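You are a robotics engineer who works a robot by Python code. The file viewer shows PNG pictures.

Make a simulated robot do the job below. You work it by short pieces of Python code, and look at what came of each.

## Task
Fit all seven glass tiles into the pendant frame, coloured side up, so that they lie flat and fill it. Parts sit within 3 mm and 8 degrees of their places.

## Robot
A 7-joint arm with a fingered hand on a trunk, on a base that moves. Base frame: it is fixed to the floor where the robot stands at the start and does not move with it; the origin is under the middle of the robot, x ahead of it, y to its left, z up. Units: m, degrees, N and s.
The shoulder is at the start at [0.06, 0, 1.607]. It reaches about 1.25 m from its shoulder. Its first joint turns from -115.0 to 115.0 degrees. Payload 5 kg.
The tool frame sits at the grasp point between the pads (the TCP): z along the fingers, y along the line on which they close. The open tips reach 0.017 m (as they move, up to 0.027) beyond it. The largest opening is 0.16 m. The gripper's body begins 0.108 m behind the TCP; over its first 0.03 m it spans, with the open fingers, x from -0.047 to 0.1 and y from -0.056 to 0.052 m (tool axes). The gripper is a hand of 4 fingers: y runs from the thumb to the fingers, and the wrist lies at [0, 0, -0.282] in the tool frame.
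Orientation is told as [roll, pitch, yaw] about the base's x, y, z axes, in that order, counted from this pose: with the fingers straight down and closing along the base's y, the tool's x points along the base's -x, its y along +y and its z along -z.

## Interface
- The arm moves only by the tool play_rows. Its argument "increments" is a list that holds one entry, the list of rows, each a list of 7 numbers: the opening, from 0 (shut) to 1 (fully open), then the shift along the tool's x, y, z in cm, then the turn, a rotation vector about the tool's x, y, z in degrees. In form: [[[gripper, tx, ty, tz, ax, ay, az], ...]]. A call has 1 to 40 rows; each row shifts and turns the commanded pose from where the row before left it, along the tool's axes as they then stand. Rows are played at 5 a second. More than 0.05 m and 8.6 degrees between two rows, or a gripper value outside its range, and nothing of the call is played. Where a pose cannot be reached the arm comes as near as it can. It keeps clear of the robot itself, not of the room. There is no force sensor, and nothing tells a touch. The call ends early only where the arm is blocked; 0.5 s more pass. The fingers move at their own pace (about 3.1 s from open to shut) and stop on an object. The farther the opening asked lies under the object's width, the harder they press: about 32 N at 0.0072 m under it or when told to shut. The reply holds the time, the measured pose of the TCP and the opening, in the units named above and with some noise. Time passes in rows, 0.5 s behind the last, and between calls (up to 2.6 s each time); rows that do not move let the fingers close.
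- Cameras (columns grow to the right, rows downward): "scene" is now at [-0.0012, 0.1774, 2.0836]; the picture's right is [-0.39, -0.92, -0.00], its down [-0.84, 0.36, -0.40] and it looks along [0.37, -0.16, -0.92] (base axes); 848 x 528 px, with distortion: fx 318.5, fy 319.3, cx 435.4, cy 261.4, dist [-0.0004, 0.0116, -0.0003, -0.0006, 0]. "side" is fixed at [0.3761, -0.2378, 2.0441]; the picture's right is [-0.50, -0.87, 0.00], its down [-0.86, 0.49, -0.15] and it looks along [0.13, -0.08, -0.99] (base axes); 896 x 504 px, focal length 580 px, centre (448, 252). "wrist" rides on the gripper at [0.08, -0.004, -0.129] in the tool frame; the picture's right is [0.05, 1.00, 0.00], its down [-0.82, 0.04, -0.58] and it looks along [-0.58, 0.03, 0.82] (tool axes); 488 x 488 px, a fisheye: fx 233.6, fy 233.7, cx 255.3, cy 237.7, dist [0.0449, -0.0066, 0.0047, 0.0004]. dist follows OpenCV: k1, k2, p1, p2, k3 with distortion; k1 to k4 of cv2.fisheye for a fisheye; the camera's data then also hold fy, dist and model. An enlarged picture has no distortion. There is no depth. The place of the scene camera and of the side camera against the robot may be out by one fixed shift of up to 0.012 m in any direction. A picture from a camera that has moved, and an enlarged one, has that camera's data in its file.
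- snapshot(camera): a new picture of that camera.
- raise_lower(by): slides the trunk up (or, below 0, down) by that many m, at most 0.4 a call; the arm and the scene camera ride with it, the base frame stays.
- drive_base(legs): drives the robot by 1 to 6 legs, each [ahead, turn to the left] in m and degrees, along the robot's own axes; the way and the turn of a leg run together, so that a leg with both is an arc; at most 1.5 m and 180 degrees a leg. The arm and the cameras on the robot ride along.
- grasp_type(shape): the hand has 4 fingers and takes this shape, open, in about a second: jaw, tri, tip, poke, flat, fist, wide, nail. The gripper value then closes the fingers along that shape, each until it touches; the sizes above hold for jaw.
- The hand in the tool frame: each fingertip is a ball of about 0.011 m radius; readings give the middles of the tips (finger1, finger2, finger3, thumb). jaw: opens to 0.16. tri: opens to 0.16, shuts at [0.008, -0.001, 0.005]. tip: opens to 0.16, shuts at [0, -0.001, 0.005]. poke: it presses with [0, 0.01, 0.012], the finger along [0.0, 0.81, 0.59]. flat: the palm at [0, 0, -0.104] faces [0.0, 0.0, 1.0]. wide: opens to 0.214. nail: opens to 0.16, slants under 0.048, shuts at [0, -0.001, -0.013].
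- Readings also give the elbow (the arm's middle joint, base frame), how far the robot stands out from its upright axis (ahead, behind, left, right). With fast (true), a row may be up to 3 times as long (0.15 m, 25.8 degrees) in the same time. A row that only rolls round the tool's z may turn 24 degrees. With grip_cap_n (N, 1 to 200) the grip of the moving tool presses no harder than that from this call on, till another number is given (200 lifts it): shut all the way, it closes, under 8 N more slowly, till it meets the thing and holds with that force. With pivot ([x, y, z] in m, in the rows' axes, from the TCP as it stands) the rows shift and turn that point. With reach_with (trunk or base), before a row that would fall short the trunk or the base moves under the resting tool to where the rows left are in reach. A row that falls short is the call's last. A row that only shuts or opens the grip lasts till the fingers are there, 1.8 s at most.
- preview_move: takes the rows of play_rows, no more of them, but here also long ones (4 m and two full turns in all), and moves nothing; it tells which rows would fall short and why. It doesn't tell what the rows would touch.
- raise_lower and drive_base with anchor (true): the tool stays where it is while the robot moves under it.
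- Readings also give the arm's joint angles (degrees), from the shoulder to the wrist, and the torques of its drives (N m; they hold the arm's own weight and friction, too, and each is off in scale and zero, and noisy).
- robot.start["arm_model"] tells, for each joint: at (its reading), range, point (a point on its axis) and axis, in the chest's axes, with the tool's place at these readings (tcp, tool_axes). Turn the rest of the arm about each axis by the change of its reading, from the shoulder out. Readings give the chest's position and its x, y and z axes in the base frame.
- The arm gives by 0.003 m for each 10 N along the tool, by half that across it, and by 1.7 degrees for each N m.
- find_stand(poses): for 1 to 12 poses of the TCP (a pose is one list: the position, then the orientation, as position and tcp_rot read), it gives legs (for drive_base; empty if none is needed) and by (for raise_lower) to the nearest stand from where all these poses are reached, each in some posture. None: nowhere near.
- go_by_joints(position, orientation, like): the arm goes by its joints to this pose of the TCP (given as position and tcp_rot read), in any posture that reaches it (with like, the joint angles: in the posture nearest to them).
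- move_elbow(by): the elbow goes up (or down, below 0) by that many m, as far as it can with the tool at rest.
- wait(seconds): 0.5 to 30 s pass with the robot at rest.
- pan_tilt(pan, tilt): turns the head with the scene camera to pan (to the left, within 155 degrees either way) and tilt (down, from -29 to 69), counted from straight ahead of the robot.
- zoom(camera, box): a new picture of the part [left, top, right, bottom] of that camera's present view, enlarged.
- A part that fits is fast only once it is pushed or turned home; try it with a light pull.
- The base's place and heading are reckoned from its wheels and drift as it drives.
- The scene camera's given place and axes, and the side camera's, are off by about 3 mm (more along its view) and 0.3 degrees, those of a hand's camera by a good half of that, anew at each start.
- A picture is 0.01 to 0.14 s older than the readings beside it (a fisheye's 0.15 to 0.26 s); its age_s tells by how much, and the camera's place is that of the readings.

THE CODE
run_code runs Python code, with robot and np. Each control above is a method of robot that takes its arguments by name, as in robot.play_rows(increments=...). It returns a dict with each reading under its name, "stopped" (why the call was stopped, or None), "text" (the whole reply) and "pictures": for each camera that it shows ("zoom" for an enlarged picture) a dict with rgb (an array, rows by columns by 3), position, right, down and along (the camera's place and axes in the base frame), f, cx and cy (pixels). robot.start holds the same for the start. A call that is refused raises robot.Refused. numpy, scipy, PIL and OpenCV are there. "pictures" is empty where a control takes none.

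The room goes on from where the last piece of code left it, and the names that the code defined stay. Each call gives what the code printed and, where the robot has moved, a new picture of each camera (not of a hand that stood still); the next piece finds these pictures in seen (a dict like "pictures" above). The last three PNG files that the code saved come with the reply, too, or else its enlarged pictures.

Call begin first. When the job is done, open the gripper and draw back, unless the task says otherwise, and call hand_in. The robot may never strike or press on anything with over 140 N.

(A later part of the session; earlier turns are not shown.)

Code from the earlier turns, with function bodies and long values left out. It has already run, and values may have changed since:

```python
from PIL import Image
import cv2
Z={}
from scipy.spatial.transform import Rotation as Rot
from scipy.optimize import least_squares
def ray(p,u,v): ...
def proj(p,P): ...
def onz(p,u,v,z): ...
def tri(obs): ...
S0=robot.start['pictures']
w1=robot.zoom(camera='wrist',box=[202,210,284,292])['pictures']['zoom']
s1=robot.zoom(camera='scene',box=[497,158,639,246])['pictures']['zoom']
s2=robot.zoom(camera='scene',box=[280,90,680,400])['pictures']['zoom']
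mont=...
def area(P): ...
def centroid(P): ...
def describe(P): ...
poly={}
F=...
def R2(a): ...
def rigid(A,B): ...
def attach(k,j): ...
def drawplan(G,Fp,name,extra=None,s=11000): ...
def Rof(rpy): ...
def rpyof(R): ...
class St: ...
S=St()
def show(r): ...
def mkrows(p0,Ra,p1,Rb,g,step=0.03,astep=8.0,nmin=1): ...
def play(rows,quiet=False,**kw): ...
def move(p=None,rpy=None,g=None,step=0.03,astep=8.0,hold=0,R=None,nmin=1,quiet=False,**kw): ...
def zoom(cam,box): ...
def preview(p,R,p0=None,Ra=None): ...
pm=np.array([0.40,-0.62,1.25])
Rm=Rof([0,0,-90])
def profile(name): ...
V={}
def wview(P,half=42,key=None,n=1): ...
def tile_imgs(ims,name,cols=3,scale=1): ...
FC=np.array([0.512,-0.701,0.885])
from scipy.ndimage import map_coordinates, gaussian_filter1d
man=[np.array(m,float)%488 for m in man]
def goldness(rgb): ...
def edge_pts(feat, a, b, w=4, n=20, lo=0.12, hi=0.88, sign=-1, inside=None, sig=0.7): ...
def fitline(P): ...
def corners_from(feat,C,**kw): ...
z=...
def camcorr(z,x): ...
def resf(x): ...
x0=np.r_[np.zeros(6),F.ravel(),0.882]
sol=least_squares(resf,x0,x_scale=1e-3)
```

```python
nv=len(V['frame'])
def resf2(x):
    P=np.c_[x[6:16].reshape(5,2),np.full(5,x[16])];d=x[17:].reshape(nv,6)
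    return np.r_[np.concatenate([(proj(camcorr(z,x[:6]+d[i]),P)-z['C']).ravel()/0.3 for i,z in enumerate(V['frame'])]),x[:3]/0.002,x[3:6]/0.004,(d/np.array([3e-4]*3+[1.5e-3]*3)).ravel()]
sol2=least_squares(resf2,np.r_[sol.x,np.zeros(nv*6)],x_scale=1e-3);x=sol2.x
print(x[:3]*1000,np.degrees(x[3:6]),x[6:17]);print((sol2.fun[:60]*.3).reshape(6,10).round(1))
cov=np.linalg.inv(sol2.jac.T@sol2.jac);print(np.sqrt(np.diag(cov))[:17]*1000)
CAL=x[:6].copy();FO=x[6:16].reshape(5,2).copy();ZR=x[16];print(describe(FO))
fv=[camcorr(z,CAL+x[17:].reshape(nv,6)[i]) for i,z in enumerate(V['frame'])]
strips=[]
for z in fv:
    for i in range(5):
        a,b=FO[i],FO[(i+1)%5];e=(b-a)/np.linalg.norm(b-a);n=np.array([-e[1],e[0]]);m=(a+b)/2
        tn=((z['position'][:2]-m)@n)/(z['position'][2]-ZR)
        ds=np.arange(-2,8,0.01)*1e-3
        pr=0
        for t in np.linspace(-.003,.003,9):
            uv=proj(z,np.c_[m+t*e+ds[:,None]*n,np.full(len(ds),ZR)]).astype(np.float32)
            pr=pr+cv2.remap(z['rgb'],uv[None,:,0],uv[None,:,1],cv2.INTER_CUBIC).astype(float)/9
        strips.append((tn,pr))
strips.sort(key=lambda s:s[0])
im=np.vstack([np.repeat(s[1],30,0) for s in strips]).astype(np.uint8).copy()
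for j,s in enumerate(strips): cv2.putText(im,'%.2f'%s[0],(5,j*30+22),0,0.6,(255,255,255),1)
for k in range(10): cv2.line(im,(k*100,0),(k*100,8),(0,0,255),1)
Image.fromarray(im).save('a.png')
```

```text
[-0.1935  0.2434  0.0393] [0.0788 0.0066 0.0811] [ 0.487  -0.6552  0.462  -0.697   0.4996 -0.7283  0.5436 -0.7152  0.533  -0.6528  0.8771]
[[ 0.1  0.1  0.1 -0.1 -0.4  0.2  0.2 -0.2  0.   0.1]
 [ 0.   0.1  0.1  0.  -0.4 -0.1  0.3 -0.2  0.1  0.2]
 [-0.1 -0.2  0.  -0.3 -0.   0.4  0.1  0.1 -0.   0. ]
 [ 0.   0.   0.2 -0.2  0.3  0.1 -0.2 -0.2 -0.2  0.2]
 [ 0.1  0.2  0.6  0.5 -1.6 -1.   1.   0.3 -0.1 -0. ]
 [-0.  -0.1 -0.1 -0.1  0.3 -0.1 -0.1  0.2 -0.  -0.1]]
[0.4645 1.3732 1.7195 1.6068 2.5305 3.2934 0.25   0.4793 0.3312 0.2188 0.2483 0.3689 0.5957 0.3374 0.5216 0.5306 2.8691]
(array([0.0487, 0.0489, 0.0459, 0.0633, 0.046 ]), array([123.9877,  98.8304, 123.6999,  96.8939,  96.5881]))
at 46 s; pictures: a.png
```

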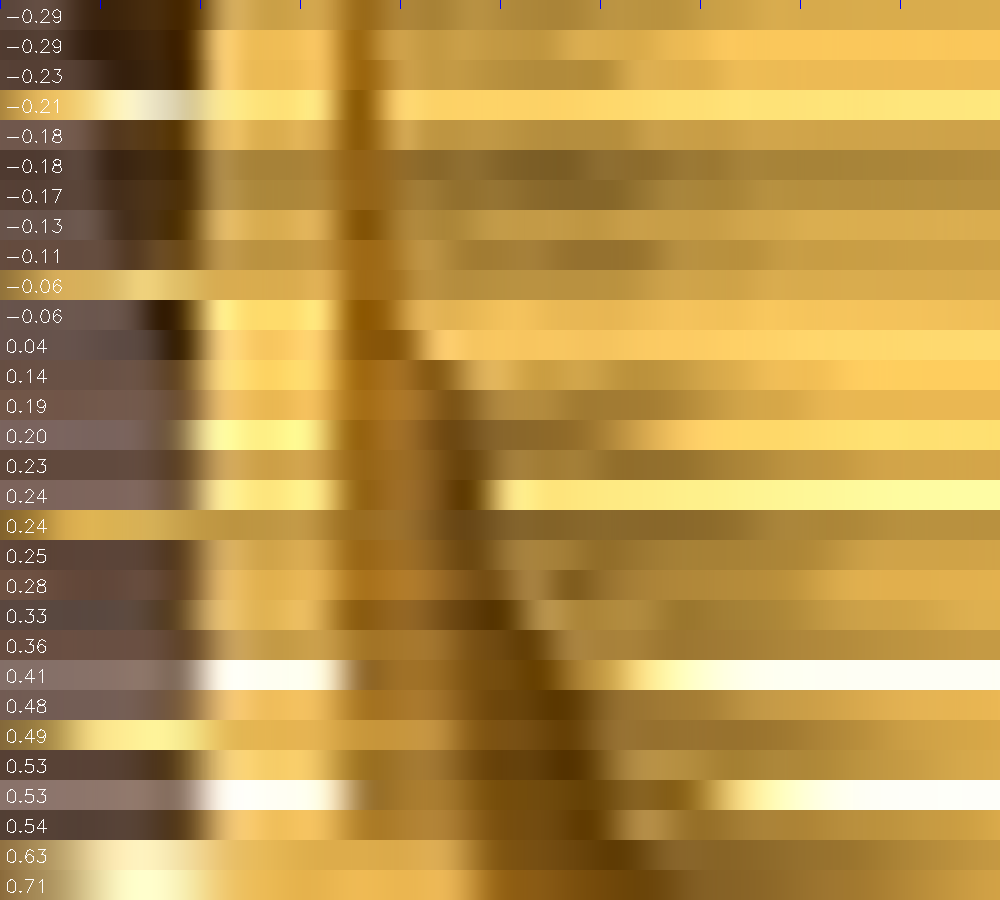

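```python
def inset(P,d):
    n=len(P);L=[]
    d=np.broadcast_to(d,(n,))
    for i in range(n):
        a,b=P[i],P[(i+1)%n];e=(b-a)/np.linalg.norm(b-a);nn=np.array([-e[1],e[0]]);L.append(np.r_[nn,-nn@a-d[i]])
    out=[np.cross(L[i-1],L[i]) for i in range(n)];return np.array([o[:2]/o[2] for o in out])
FI=inset(FO,0.00205);print(describe(FI),area(FI)*1e6,centroid(FO))
Fs=np.array([onz(Z['frame'],248+(x+.5)/2.5-.5,52+(y+.5)/2.5-.5,0.878)[:2] for x,y in [(401,737),(762,742),(803,401),(551,176),(206,463)]])
print(Fs-FO,describe(Fs))
def ortho(p,x0,x1,y0,y1,z,s):
    xs=np.arange(x1,x0,-s);ys=np.arange(y1,y0,-s);Y,X=np.meshgrid(ys,xs)
    uv=proj(p,np.c_[X.ravel(),Y.ravel(),np.full(X.size,z)]).astype(np.float32).reshape(len(xs),len(ys),2)
    return cv2.remap(p['rgb'],uv[...,0],uv[...,1],cv2.INTER_CUBIC)
MAP=ortho(S0['side'],0.2,0.95,-0.9,0.45,0.85,0.0008)
im=MAP.copy()
for y in np.arange(-0.8,0.45,0.1): u=int((0.45-y)/0.0008);cv2.line(im,(u,0),(u,12),(255,0,0),1);cv2.putText(im,'%.1f'%y,(u-15,28),0,0.5,(255,0,0),1)
for x in np.arange(0.3,0.95,0.1): v=int((0.95-x)/0.0008);cv2.line(im,(0,v),(12,v),(255,0,0),1);cv2.putText(im,'%.1f'%x,(14,v+5),0,0.5,(255,0,0),1)
Image.fromarray(im).save('map.png')
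print('post tops',tri([(S0['side'],493,204),(s1,137,220)]),tri([(S0['side'],461,228),(s1,49,282)]))
print('cuff support',tri([(S0['side'],342,331),(s2,361,283)]))
```

```text
(array([0.0459, 0.046 , 0.043 , 0.0597, 0.0431]), array([123.9877,  98.8304, 123.6999,  96.8939,  96.5881])) 3810.248794275245 [ 0.5064 -0.6895]
[[ 0.004  -0.0085]
 [ 0.0035 -0.0095]
 [ 0.0041 -0.0095]
 [ 0.005  -0.0097]
 [ 0.0047 -0.0085]] (array([0.0498, 0.0494, 0.0468, 0.0646, 0.0467]), array([123.9132,  98.4289, 124.7734,  96.1349,  96.7496]))
post tops (array([ 0.5476, -0.424 ,  1.0438]), [np.float64(0.0043973605348862094), np.float64(0.004397360534886424)]) (array([ 0.5405, -0.3574,  1.0219]), [np.float64(0.002214148330196129), np.float64(0.0022141483301960974)])
cuff support (array([ 0.4975, -0.0673,  0.8771]), [np.float64(0.0032530850650873988), np.float64(0.0032530850650873853)])
at 46 s; pictures: map.png
```

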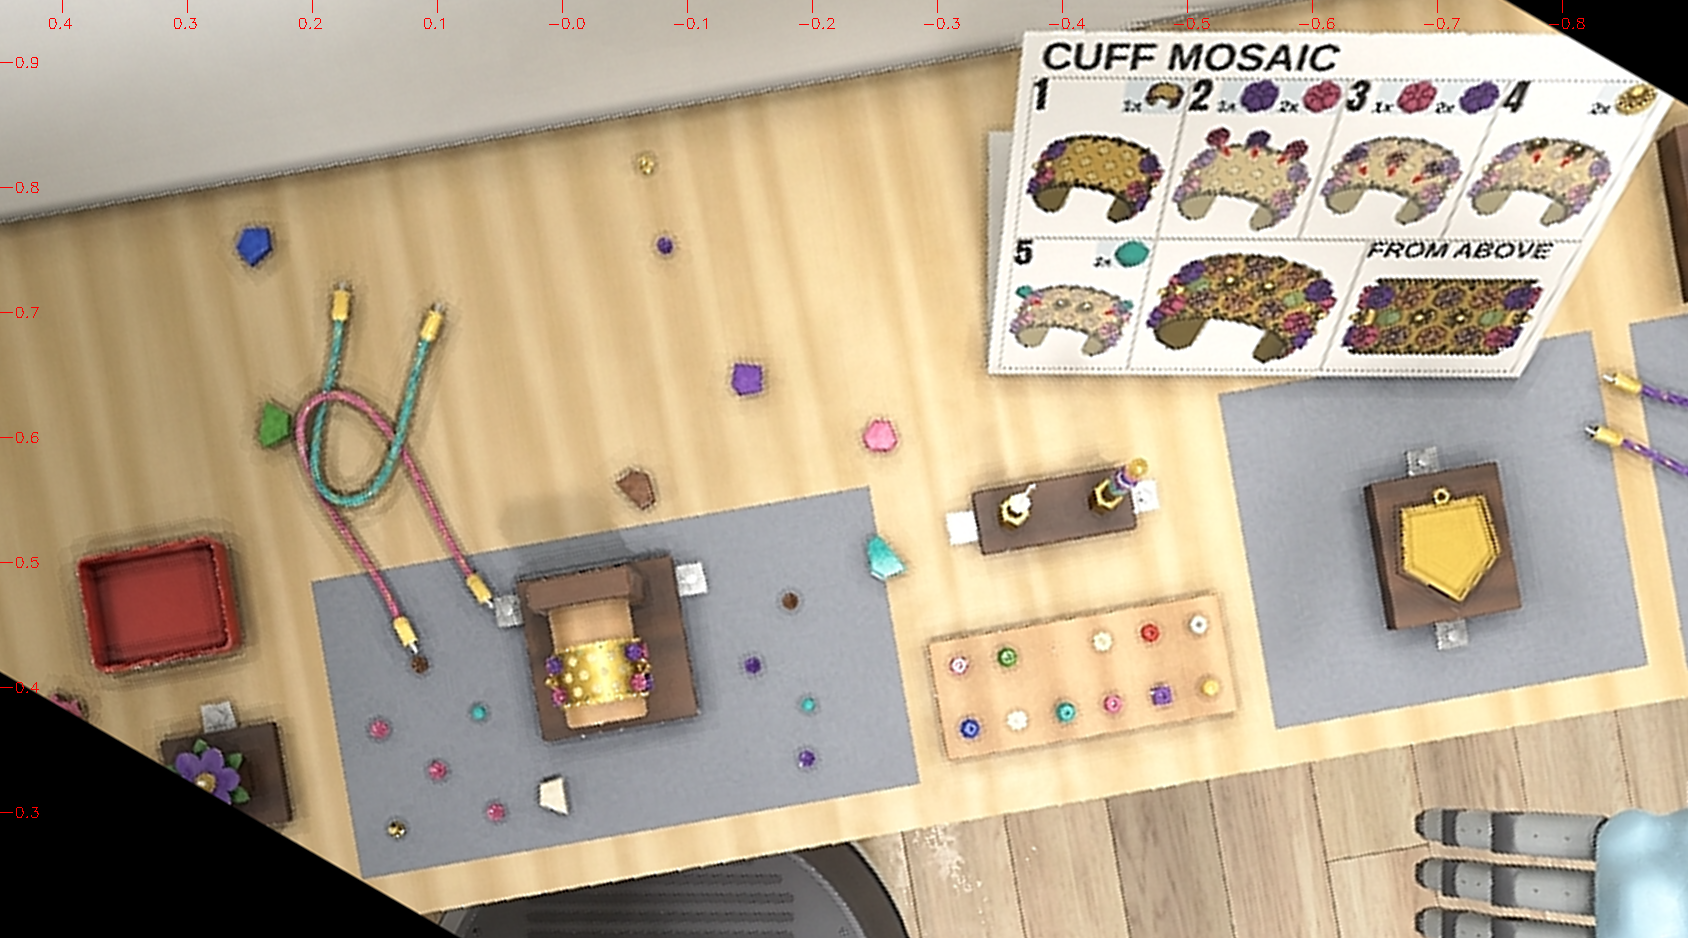

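```python
def hand_spheres(g=0.25,shape='nail'):
    w=g*0.16/2;zt=-0.013 if (shape=='nail' and g<0.3) else 0.005
    L=[(0,w+.011,zt,.012),(0,-w-.013,zt,.013),(0,w+.035,zt-.012,.014),(0,-w-.038,zt-.012,.015),(0,-.055-w*.6,-.055,.018),(0,-.045-w*.3,-.085,.017),(0,.05+w*.6,-.06,.016),(.08,0,-.135,.028),(.06,0,-.16,.03)]
    for sx in(-.03,.03): L+=[(sx,.125,-.015,.012),(sx,.108,-.035,.015),(sx,.09,-.055,.014),(sx,.072,-.078,.015),(sx,.045,-.11,.017)]
    for zz in(-.125,-.15,-.175):
        for sx in(-.022,.025):
            for sy in(-.03,.027):L.append((sx,sy,zz,.028))
    L+=[(0,0,-.21,.045),(0,0,-.25,.05),(0,0,-.282,.06)]
    return np.array(L)
def dbox(P,c,h,yaw=10):
    q=(P-np.array(c))@Rot.from_euler('z',yaw,degrees=True).as_matrix();d=np.abs(q)-np.array(h)
    return np.linalg.norm(np.maximum(d,0),axis=1)+np.minimum(d.max(1),0)
WALL=[np.array([0.803,0.253]),np.array([-np.cos(np.radians(9.8)),-np.sin(np.radians(9.8))])]
def clear(p,R,g=0.25,shape='nail'):
    H=hand_spheres(g,shape);P=p+H[:,:3]@R.T;r=H[:,3];o={}
    o['post']=min((dbox(P,(.536,-.352,.94),(.01,.01,.09))-r).min(),(dbox(P,(.544,-.42,.95),(.012,.012,.10))-r).min(),(dbox(P,(.535,-.385,.86),(.027,.066,.02))-r).min())
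    o['cuff']=min((dbox(P,(.428,-.03,.86),(.066,.065,.012))-r).min(),(dbox(P,(.425,-.02,.90),(.064,.048,.05))-r).min())
    nrm=np.array([-0.28,0,0.148]);nrm/=np.linalg.norm(nrm)
    dc=np.linalg.norm(np.maximum(np.c_[(P-[.645,0,.85])@nrm,np.abs(P[:,1]+.545)-.215,P[:,2]-1.135,P[:,0]-.85],0),axis=1)
    o['card']=(dc-r).min(); o['wall']=((P[:,:2]-WALL[0])@WALL[1]-r).min()
    o['beads']=(dbox(P,(.405,-.407,.86),(.052,.12,.025))-r).min()
    return o
def pathclear(p1,R1,g=None,shape='nail',p0=None,Ra=None):
    p0=S.p if p0 is None else p0;Ra=S.R if Ra is None else Ra;g=S.g if g is None else g
    rv=Rot.from_matrix(Ra.T@R1).as_rotvec();best={}
    for t in np.linspace(0,1,40):
        for k,v in clear(p0+(np.array(p1)-p0)*t,Ra@Rot.from_rotvec(rv*t).as_matrix(),g,shape).items(): best[k]=min(best.get(k,9),v)
    return best
SHAPE='tip'
def go(p,yaw=None,g=None,margin=0.015,R=None,**kw):
    R=R if R is not None else (S.R if yaw is None else Rof([0,0,yaw]))
    c=pathclear(p,R,max(S.g,g or 0),SHAPE)
    if min(c.values())<margin: raise RuntimeError('clearance '+str({k:round(v,3) for k,v in c.items()}))
    pv=preview(p,R)
    if 'every row is in reach' not in pv['text']: raise RuntimeError(pv['text'])
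    return move(p,R=R,g=g,**kw)
TP={k:np.r_[centroid(poly[k])+[-0.004,0.009],0.853] for k in mont}
def look(k,yaw,z=0.93,off=0.0,half=41,**kw):
    R=Rof([0,0,yaw]);p=np.r_[TP[k][:2],z]-R[:,0]*off
    go(p,yaw,hold=2,**kw);return wview(TP[k],half,k)
go([0.42,-0.68,1.12],-90,g=0.4,step=0.04)
go([0.45,-0.22,1.12],0,step=0.04)
look('teal',0,0.94);look('teal',-75,0.94)
look('pink',-75,0.94);look('pink',0,0.94)
look('purple',0,0.93);look('purple',-90,0.93,0.02);
tile_imgs([v['rgb'] for k in('teal','pink','purple') for v in V[k]],'a.png',3)
```

```text
t 49.1 pos [0.4201, -0.6806, 1.1182] rot [0.1, -0.2, -89.7] w 0.0641 stop None | cmd [ 0.42 -0.68  1.12] [ -0.   0. -90.]
t 51.9 pos [0.4491, -0.2191, 1.1206] rot [0.2, -0.2, 0.0] w 0.0642 stop None | cmd [ 0.45 -0.22  1.12] [0. 0. 0.]
t 53.8 pos [0.4981, -0.2486, 0.9389] rot [0.3, -0.1, -0.1] w 0.0642 stop None | cmd [ 0.497  -0.2478  0.94  ] [ 0.  0. -0.]
t 56.7 pos [0.4978, -0.2473, 0.9396] rot [-0.2, 0.1, -75.2] w 0.0642 stop None | cmd [ 0.497  -0.2478  0.94  ] [  0.   0. -75.]
t 58.6 pos [0.5928, -0.2447, 0.9386] rot [-0.1, 0.1, -75.1] w 0.0642 stop None | cmd [ 0.5947 -0.2452  0.94  ] [  0.   0. -75.]
t 61.7 pos [0.5947, -0.2448, 0.9397] rot [0.1, 0.1, 0.2] w 0.0642 stop None | cmd [ 0.5947 -0.2452  0.94  ] [-0.  0.  0.]
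t 63.5 pos [0.6397, -0.1386, 0.9298] rot [0.1, 0.2, 0.0] w 0.0643 stop None | cmd [ 0.6407 -0.139   0.93  ] [-0.  0.  0.]
t 67.0 pos [0.6408, -0.1593, 0.9299] rot [-0.2, -0.1, -90.0] w 0.0643 stop None | cmd [ 0.6407 -0.159   0.93  ] [  0.   0. -90.]
at 68 s; pictures: scene, wrist, side, a.png
```

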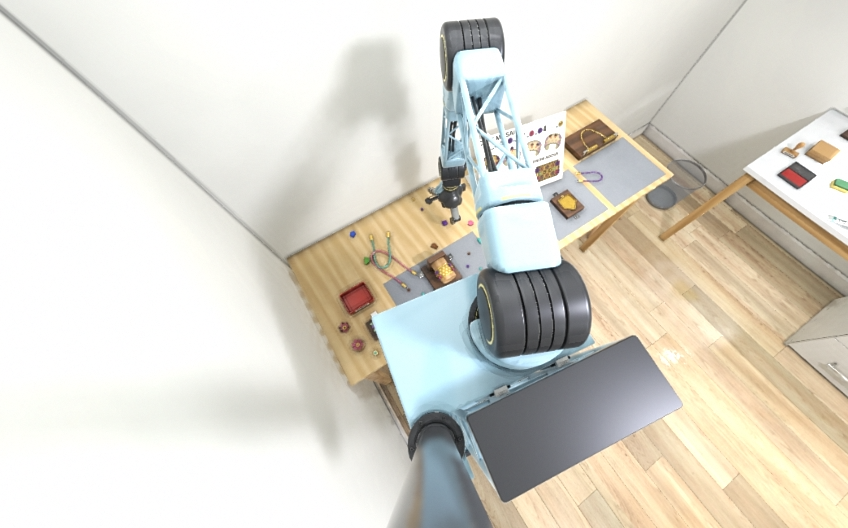

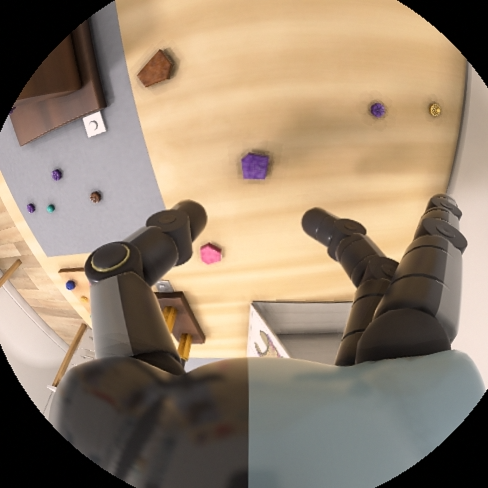

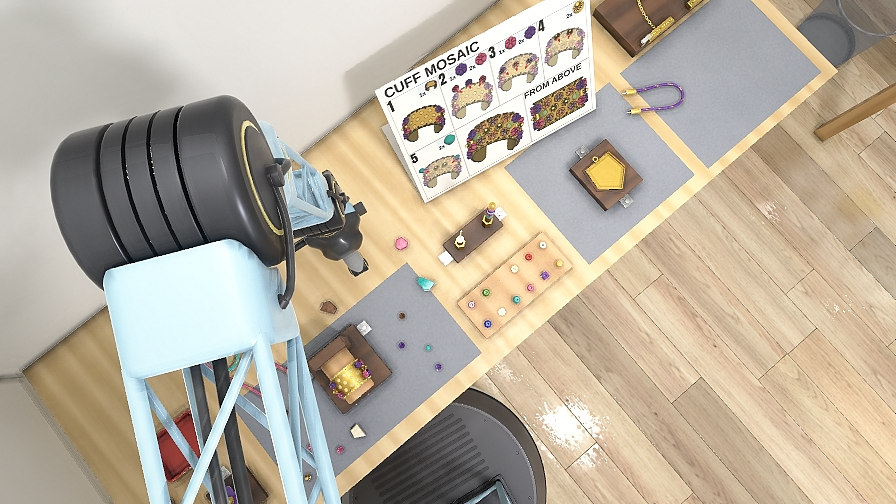

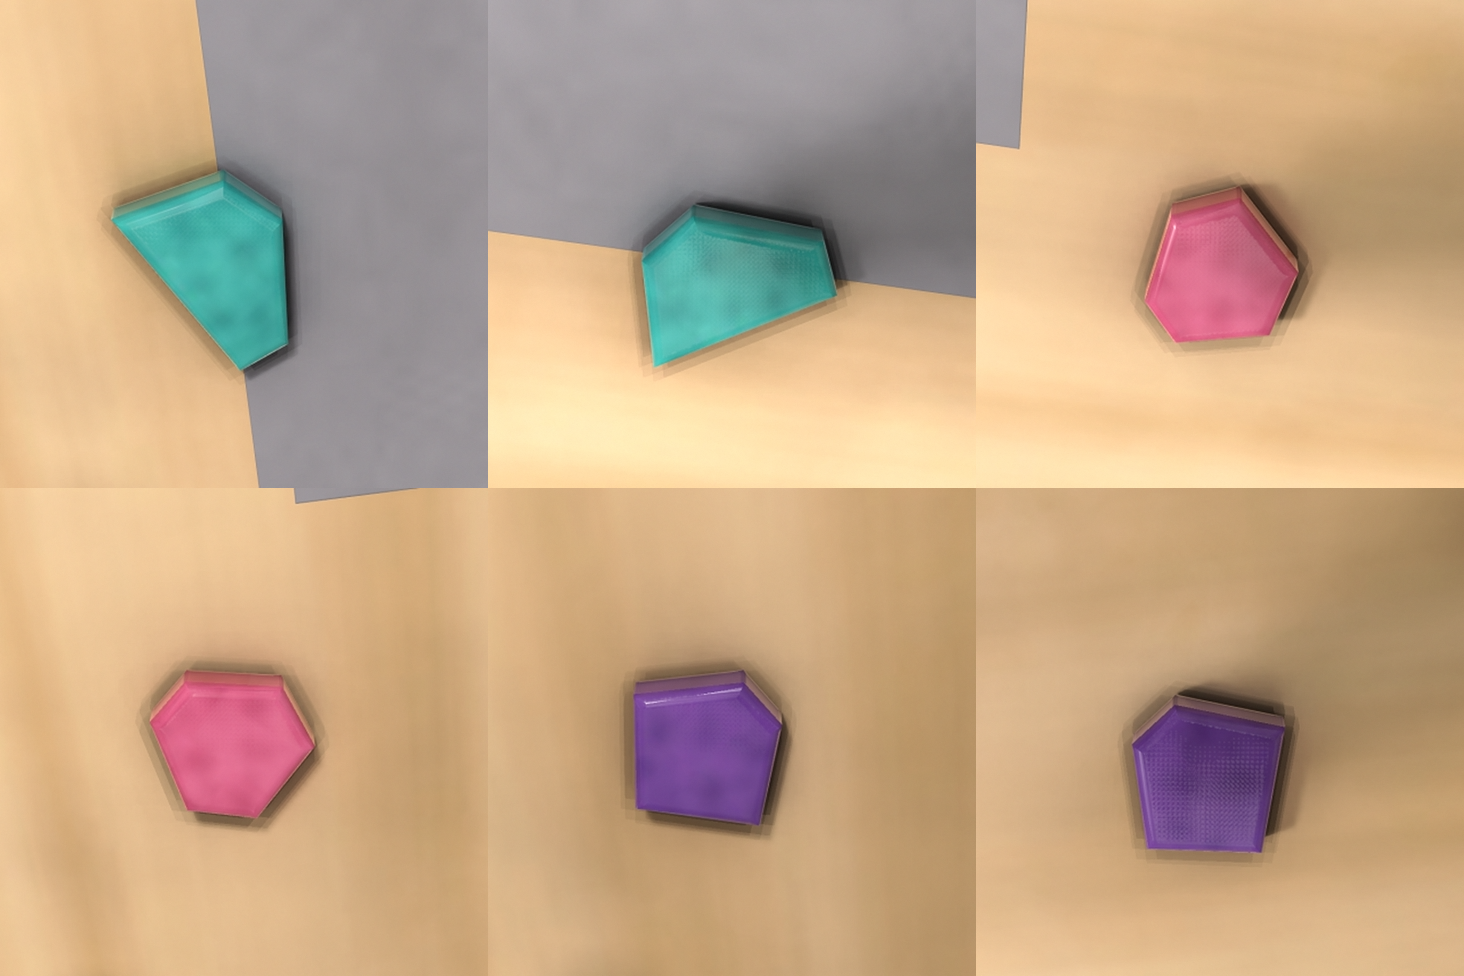

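```python
look('purple',-90,0.90,-0.06)
go([0.62,-0.08,0.97],-90)
look('brown',-80,0.96)
go([0.58,-0.05,0.99],0)
look('brown',0,0.985)
go([0.60,0.237,0.99],0)
look('green',0,0.93);look('green',-80,0.93)
go([0.66,0.25,0.94],10)
go([0.70,0.245,0.92],10,hold=2);wview(TP['blue'],41,'blue')
tile_imgs([V['purple'][-1]['rgb']]+[v['rgb'] for k in('brown','green','blue') for v in V[k]],'a.png',3);print(S.last['text'])
```

```text
t 68.9 pos [0.6413, -0.0794, 0.8993] rot [-0.1, -0.1, -90.0] w 0.0643 stop None | cmd [ 0.6407 -0.079   0.9   ] [  0.   0. -90.]
t 70.4 pos [0.6192, -0.0774, 0.9703] rot [0.1, -0.1, -89.9] w 0.0643 stop None | cmd [ 0.62 -0.08  0.97] [  0.   0. -90.]
Traceback (most recent call last):
  File "code17", line 3, in <module>
    look('brown',-80,0.96)
    ~~~~^^^^^^^^^^^^^^^^^^
  File "code16", line 40, in look
    go(p,yaw,hold=2,**kw);return wview(TP[k],half,k)
    ~~^^^^^^^^^^^^^^^^^^^
  File "code16", line 33, in go
    if min(c.values())<margin: raise RuntimeError('clearance '+str({k:round(v,3) for k,v in c.items()}))
                               ^^^^^^^^^^^^^^^^^^^^^^^^^^^^^^^^^^^^^^^^^^^^^^^^^^^^^^^^^^^^^^^^^^^^^^^^^
RuntimeError: clearance {'post': np.float64(0.223), 'cuff': np.float64(0.001), 'card': np.float64(0.205), 'wall': np.float64(0.097), 'beads': np.float64(0.221)}
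at 70 s; pictures: scene, wrist, side, 113_zoom.png
```

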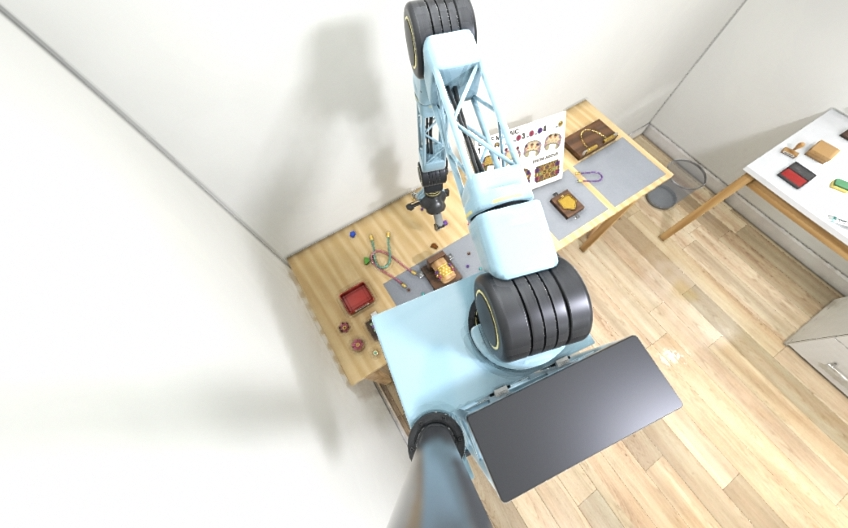

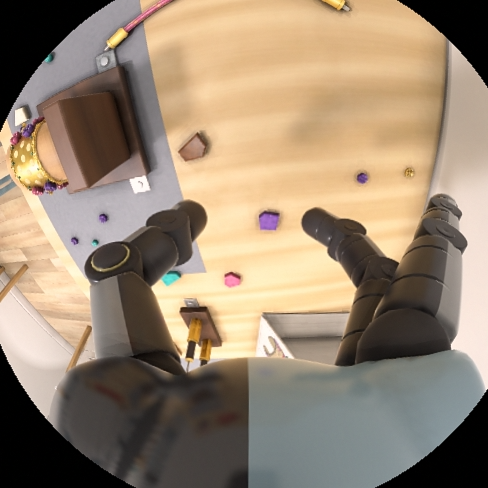

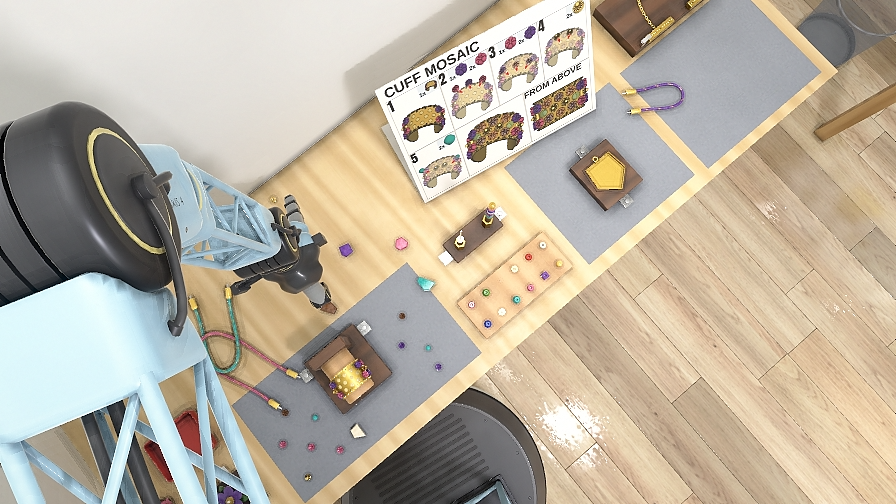

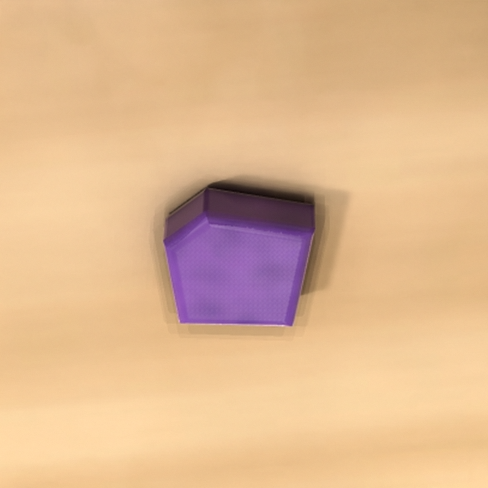

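```python
Wc=seen['wrist']
cs=zoom('wrist',[0,50,160,210]);ss=zoom('side',[275,310,423,420])
tile_imgs([cs['rgb'],ss['rgb']],'b.png',2)
go([0.59,-0.052,0.96],-80,hold=2);wview(TP['brown'],41,'brown')
go([0.59,-0.05,1.0],-80)
go([0.58,-0.05,1.0],10)
go([0.575,-0.05,0.94],10,hold=2);wview(TP['brown'],41,'brown')
go([0.60,-0.05,0.98],10)
go([0.60,0.237,0.98],0)
look('green',0,0.93);look('green',-80,0.93)
go([0.66,0.25,0.94],10)
go([0.70,0.245,0.92],10,hold=2);wview(TP['blue'],41,'blue')
tile_imgs([v['rgb'] for k in('brown','green','blue') for v in V[k]],'a.png',3);print(S.last['text'])
```

```text
t 71.4 pos [0.5906, -0.0514, 0.9595] rot [0.0, -0.1, -80.0] w 0.0643 stop None | cmd [ 0.59  -0.052  0.96 ] [  0.   0. -80.]
t 72.6 pos [0.5892, -0.0493, 0.9992] rot [0.0, -0.1, -80.1] w 0.0643 stop None | cmd [ 0.59 -0.05  1.  ] [  0.   0. -80.]
t 75.5 pos [0.5801, -0.0477, 1.0012] rot [0.2, 0.0, 10.0] w 0.0643 stop None | cmd [ 0.58 -0.05  1.  ] [-0.  0. 10.]
t 76.9 pos [0.5756, -0.0482, 0.9406] rot [0.2, -0.1, 9.8] w 0.0643 stop None | cmd [ 0.575 -0.05   0.94 ] [ 0.  0. 10.]
t 78.1 pos [0.5996, -0.0468, 0.9794] rot [0.1, -0.1, 9.9] w 0.0643 stop None | cmd [ 0.6  -0.05  0.98] [ 0.  0. 10.]
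t 80.6 pos [0.6003, 0.2405, 0.9776] rot [-0.2, 0.2, 0.1] w 0.0643 stop None | cmd [0.6   0.237 0.98 ] [ 0.  0. -0.]
t 81.7 pos [0.6023, 0.2383, 0.9286] rot [-0.1, 0.2, 0.2] w 0.0643 stop None | cmd [0.6039 0.2376 0.93  ] [0. 0. 0.]
t 84.8 pos [0.6032, 0.2379, 0.9288] rot [0.0, 0.2, -80.0] w 0.0643 stop None | cmd [0.6039 0.2376 0.93  ] [  0.   0. -80.]
t 88.3 pos [0.6601, 0.2505, 0.9382] rot [0.2, -0.1, 10.3] w 0.0643 stop None | cmd [0.66 0.25 0.94] [ 0. -0. 10.]
t 89.2 pos [0.6982, 0.2478, 0.9182] rot [0.2, 0.1, 10.2] w 0.0643 stop None | cmd [0.7   0.245 0.92 ] [ 0.  0. 10.]
time_s: 89.2
position: [0.6982, 0.2478, 0.9182]
tcp_rot: [0.2, 0.1, 10.2]
width: 0.0643
shape: tip
fingertips: [[0.0295, 0.1251, -0.0148], [0.0, 0.0428, 0.0055], [-0.0297, 0.126, -0.0151], [0.0003, -0.0452, 0.0043]]
joint angles: [-13.4, 84.1, 10.7, 78.6, -31.3, 20.4, -55.9]
joint torques: [1.18, -46.9, 8.6, -6.49, -0.75, 0.01, -0.13]
elbow: [0.5462, 0.1259, 1.6179]
joints allow a turn about the tool's z of: [300.0, -140.0]
trunk travel left (down, up): [-0.962, 0.028]
robot x, y, heading: [-0.001, 0.0003, -0.2]
stands out: [0.767, 0.31, 0.391, 0.35]
chest position: [-0.0004, -0.0005, 1.6097]
chest axes: [[1.0, 0.0001, 0.0], [-0.0001, 1.0, -0.0003], [0.0, 0.0003, 1.0]]
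head pan, tilt: [-23.2, 66.2]
at 90 s; pictures: scene, wrist, side, b.png, a.png
```

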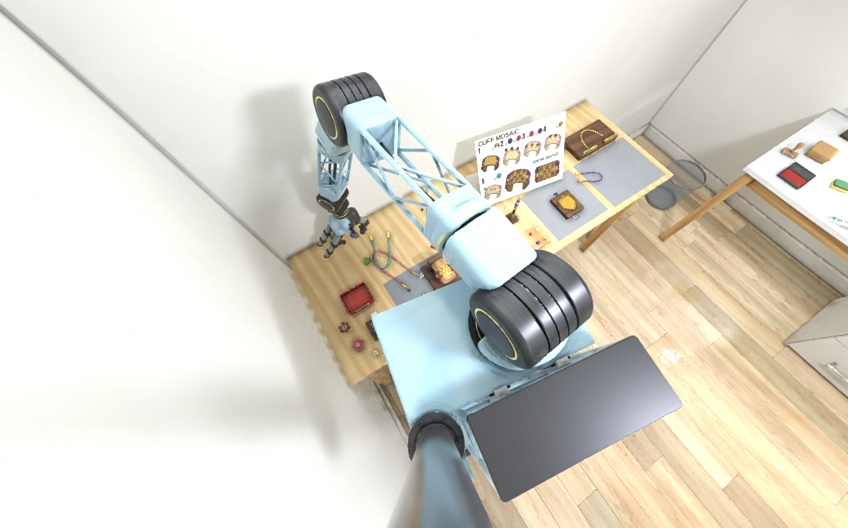

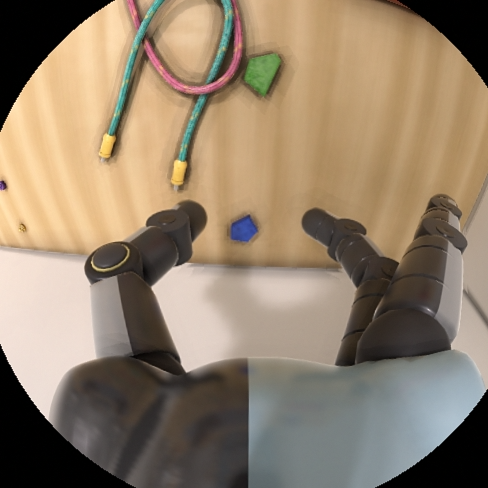

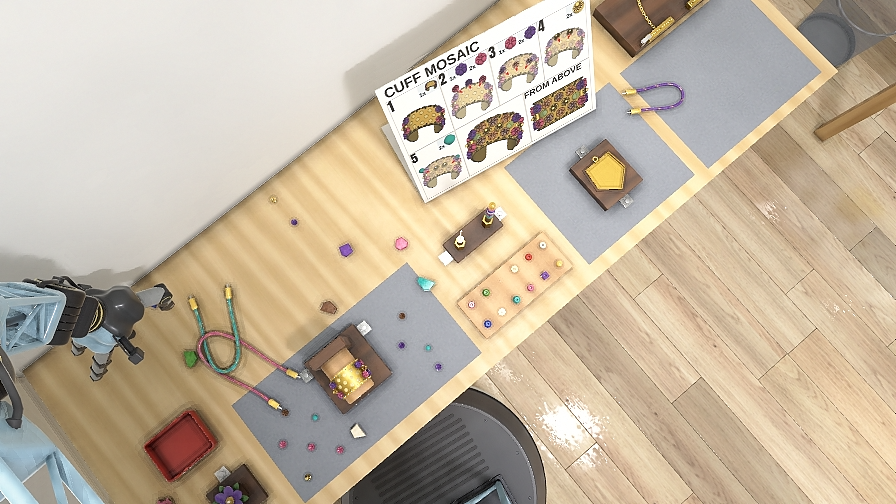

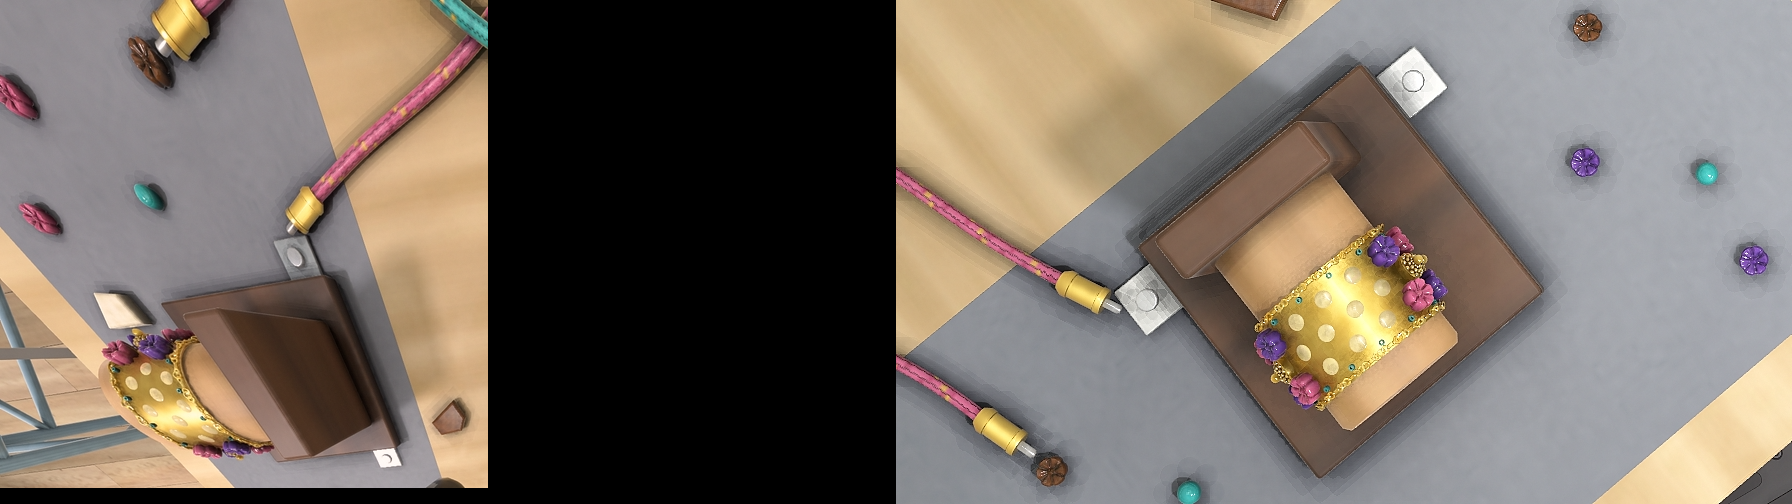

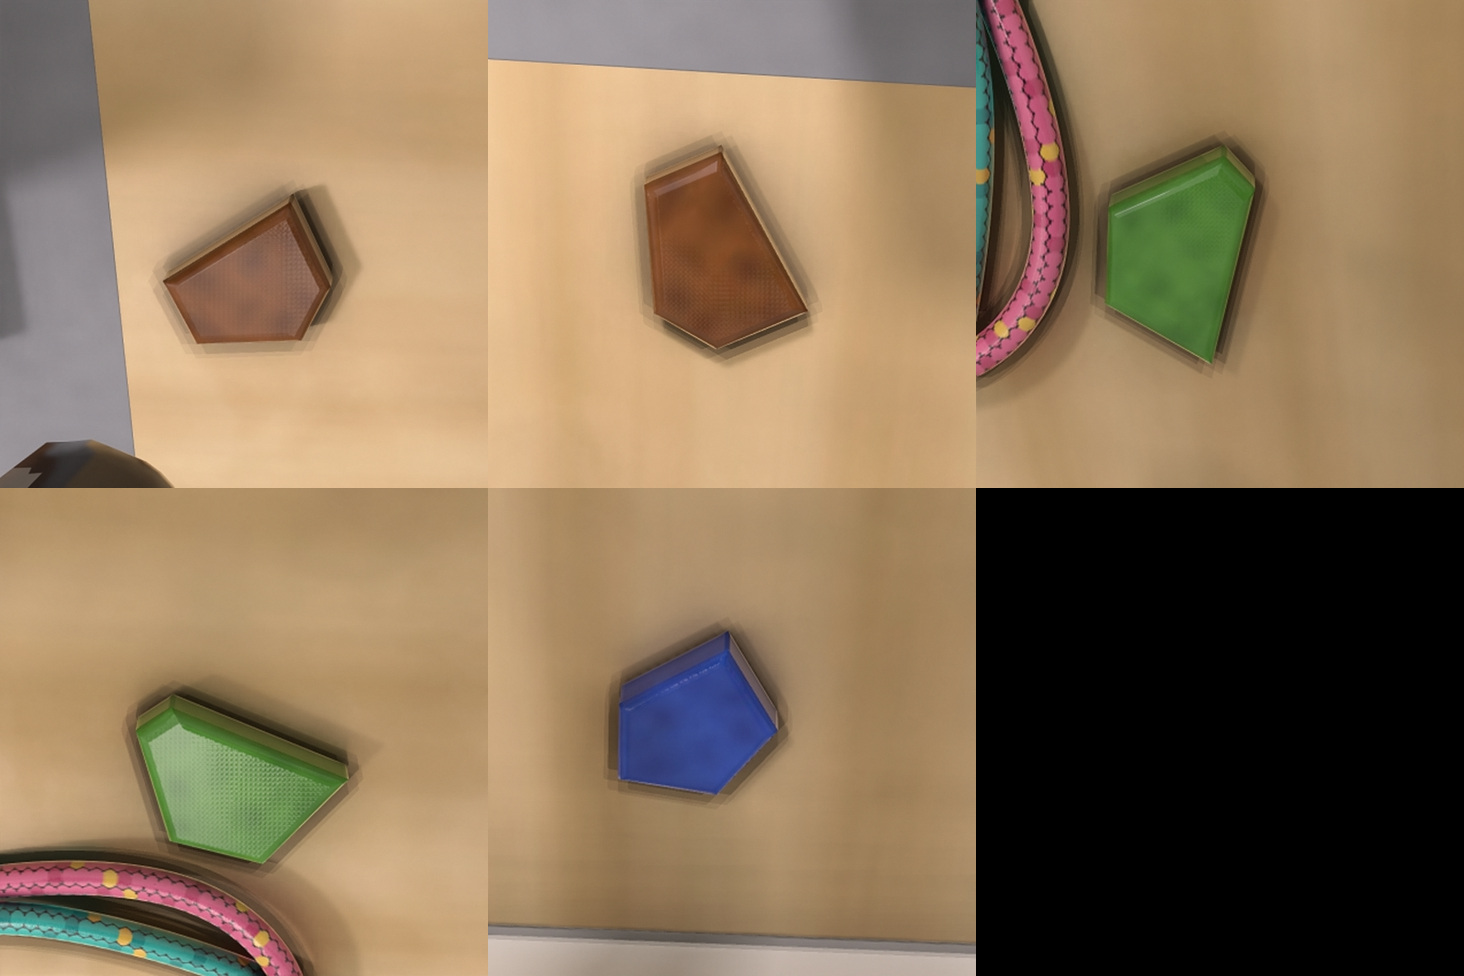

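```python
print('support top',tri([(cs,218,309),(ss,1155-896,238)]),tri([(cs,302,468),(ss,1301-896,121)]))
def vline(obs):
    A=[];b=[]
    for p,u,v in obs:
        d=ray(p,u,v);n=np.array([-d[1],d[0]]);n/=np.linalg.norm(n);A.append(n);b.append(n@p['position'][:2])
    return np.linalg.lstsq(np.array(A),np.array(b),rcond=None)[0]
print('room corner',vline([(S0['side'],10,376),(S0['scene'],200,185)]))
print('table corner',onz(S0['side'],22,372,0.85),onz(S0['side'],500,2,0.85), onz(V['blue'][0],244,445,0.85))
go([0.69,0.24,0.94],70,hold=2);wview(TP['blue'],41,'blue')
go([0.55,0.15,1.03],40)
go([0.30,0.015,1.03],10)
go([0.29,0.015,0.95],10,hold=2);wview(TP['cream'],41,'cream')
go([0.27,0.015,0.96],90,hold=2);wview(TP['cream'],41,'cream')
tile_imgs([v['rgb'] for k in('blue','cream') for v in V[k]],'a.png',2);print(S.last['text'])
```

```text
support top (array([0.4738, 0.008 , 0.9491]), [np.float64(0.001623857690746401), np.float64(0.0016238576907464234)]) (array([ 0.4842, -0.0671,  0.9571]), [np.float64(0.0015676358555857875), np.float64(0.001567635855585784)])
room corner [0.7565 0.5565]
table corner [0.7541 0.5375 0.85  ] [ 0.9668 -0.7134  0.85  ] [0.7955 0.264  0.85  ]
t 91.7 pos [0.6915, 0.241, 0.9387] rot [0.0, 0.1, 70.1] w 0.0643 stop None | cmd [0.69 0.24 0.94] [ 0.  0. 70.]
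t 94.1 pos [0.55, 0.1501, 1.0303] rot [-0.2, -0.2, 40.1] w 0.0643 stop None | cmd [0.55 0.15 1.03] [ 0.  0. 40.]
t 96.4 pos [0.2999, 0.016, 1.0304] rot [0.0, -0.2, 10.2] w 0.0643 stop None | cmd [0.3   0.015 1.03 ] [ 0.  0. 10.]
t 97.6 pos [0.2907, 0.0157, 0.9495] rot [0.0, -0.1, 10.3] w 0.0643 stop None | cmd [0.29  0.015 0.95 ] [ 0.  0. 10.]
Traceback (most recent call last):
  File "code19", line 13, in <module>
    go([0.27,0.015,0.96],90,hold=2);wview(TP['cream'],41,'cream')
    ~~^^^^^^^^^^^^^^^^^^^^^^^^^^^^^
  File "code16", line 33, in go
    if min(c.values())<margin: raise RuntimeError('clearance '+str({k:round(v,3) for k,v in c.items()}))
                               ^^^^^^^^^^^^^^^^^^^^^^^^^^^^^^^^^^^^^^^^^^^^^^^^^^^^^^^^^^^^^^^^^^^^^^^^^
RuntimeError: clearance {'post': np.float64(0.325), 'cuff': np.float64(0.006), 'card': np.float64(0.427), 'wall': np.float64(0.475), 'beads': np.float64(0.241)}
at 98 s; pictures: scene, wrist, side, 159_zoom.png, 168_zoom.png
```

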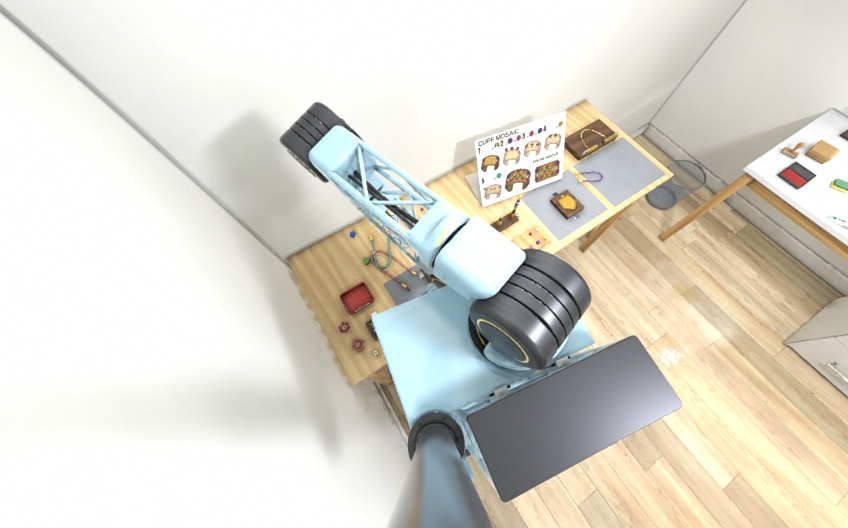

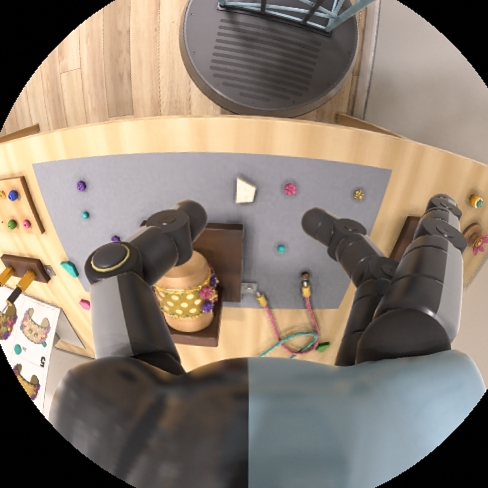

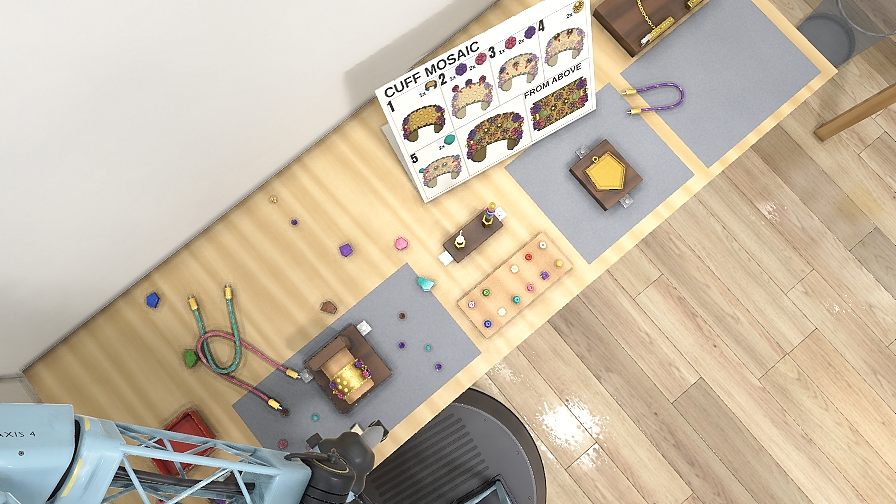

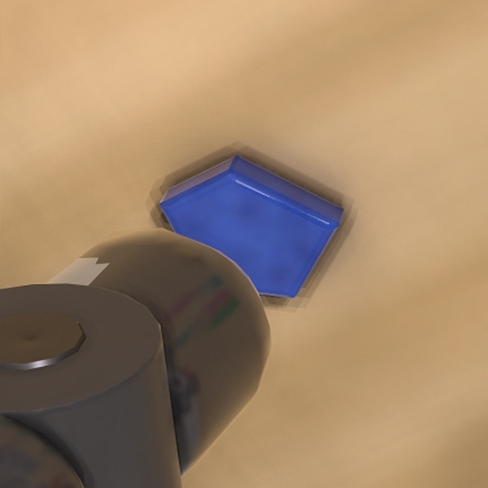

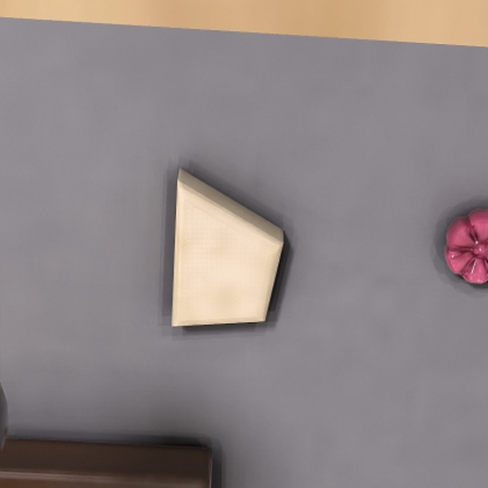

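```python
go([0.28,0.015,0.99],10)
go([0.29,0.0,0.99],90,hold=2);wview(TP['cream'],41,'cream')
ZT=0.85
# first guess of each tile's place: colour blob centre in each view
def tilefeat(rgb,k):
    a=rgb.astype(float)+8;R_,G_,B_=np.log(a[...,0]),np.log(a[...,1]),np.log(a[...,2])
    return {'teal':G_-R_,'pink':(R_+B_)/2-G_,'purple':B_-G_,'blue':B_-R_,'green':G_-(R_+B_)/2+0.5*(G_-R_),'brown':R_-G_,'cream':(R_+G_)/2-0.3*B_}[k]*100
tp={}
for k in mont:
    obs=[]
    for z in V[k]:
        f=cv2.GaussianBlur(tilefeat(z['rgb'],k),(0,0),1.5);c=np.median(f[230:260,230:260]);bg=np.median(f[100:400,330:400]) if k!='cream' else np.median(f[100:400,100:150])
        m=(f>(c+bg)/2).astype(np.uint8);n,lab,st,cen=cv2.connectedComponentsWithStats(m);l=lab[240,240]
        obs.append((camcorr(z,CAL),*cen[l]))
    print(k,tri(obs))
    tp[k]=tri(obs)[0]
```

```text
t 98.9 pos [0.2794, 0.0158, 0.9905] rot [0.0, -0.1, 10.3] w 0.0643 stop None | cmd [0.28  0.015 0.99 ] [ 0.  0. 10.]
t 101.3 pos [0.2908, 0.0003, 0.9884] rot [0.1, 0.0, 90.3] w 0.0643 stop None | cmd [0.29 0.   0.99] [ 0.  0. 90.]
blue (array([0.7439, 0.2457, 0.858 ]), [np.float64(6.163221814901612e-06), np.float64(6.163221814906405e-06)])
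green (array([0.6032, 0.2308, 0.8532]), [np.float64(0.00012438116477172197), np.float64(0.00012438116477182356)])
brown (array([ 0.5533, -0.0553,  0.8536]), [np.float64(7.182308402179163e-05), np.float64(7.182308402198938e-05)])
purple (array([ 0.6398, -0.1436,  0.8538]), [np.float64(0.0014422715594489223), np.float64(0.0011796329085474908), np.float64(0.001023625231891715)])
pink (array([ 0.5949, -0.2481,  0.8522]), [np.float64(0.0005635802325347835), np.float64(0.0005635802325347321)])
teal (array([ 0.4977, -0.2518,  0.8535]), [np.float64(0.00038796393061306974), np.float64(0.000387963930613182)])
cream (array([0.3125, 0.0109, 0.8522]), [np.float64(0.00043567355729027537), np.float64(0.00043567355729039685)])
at 102 s; pictures: scene, wrist, side, 176_zoom.png
```

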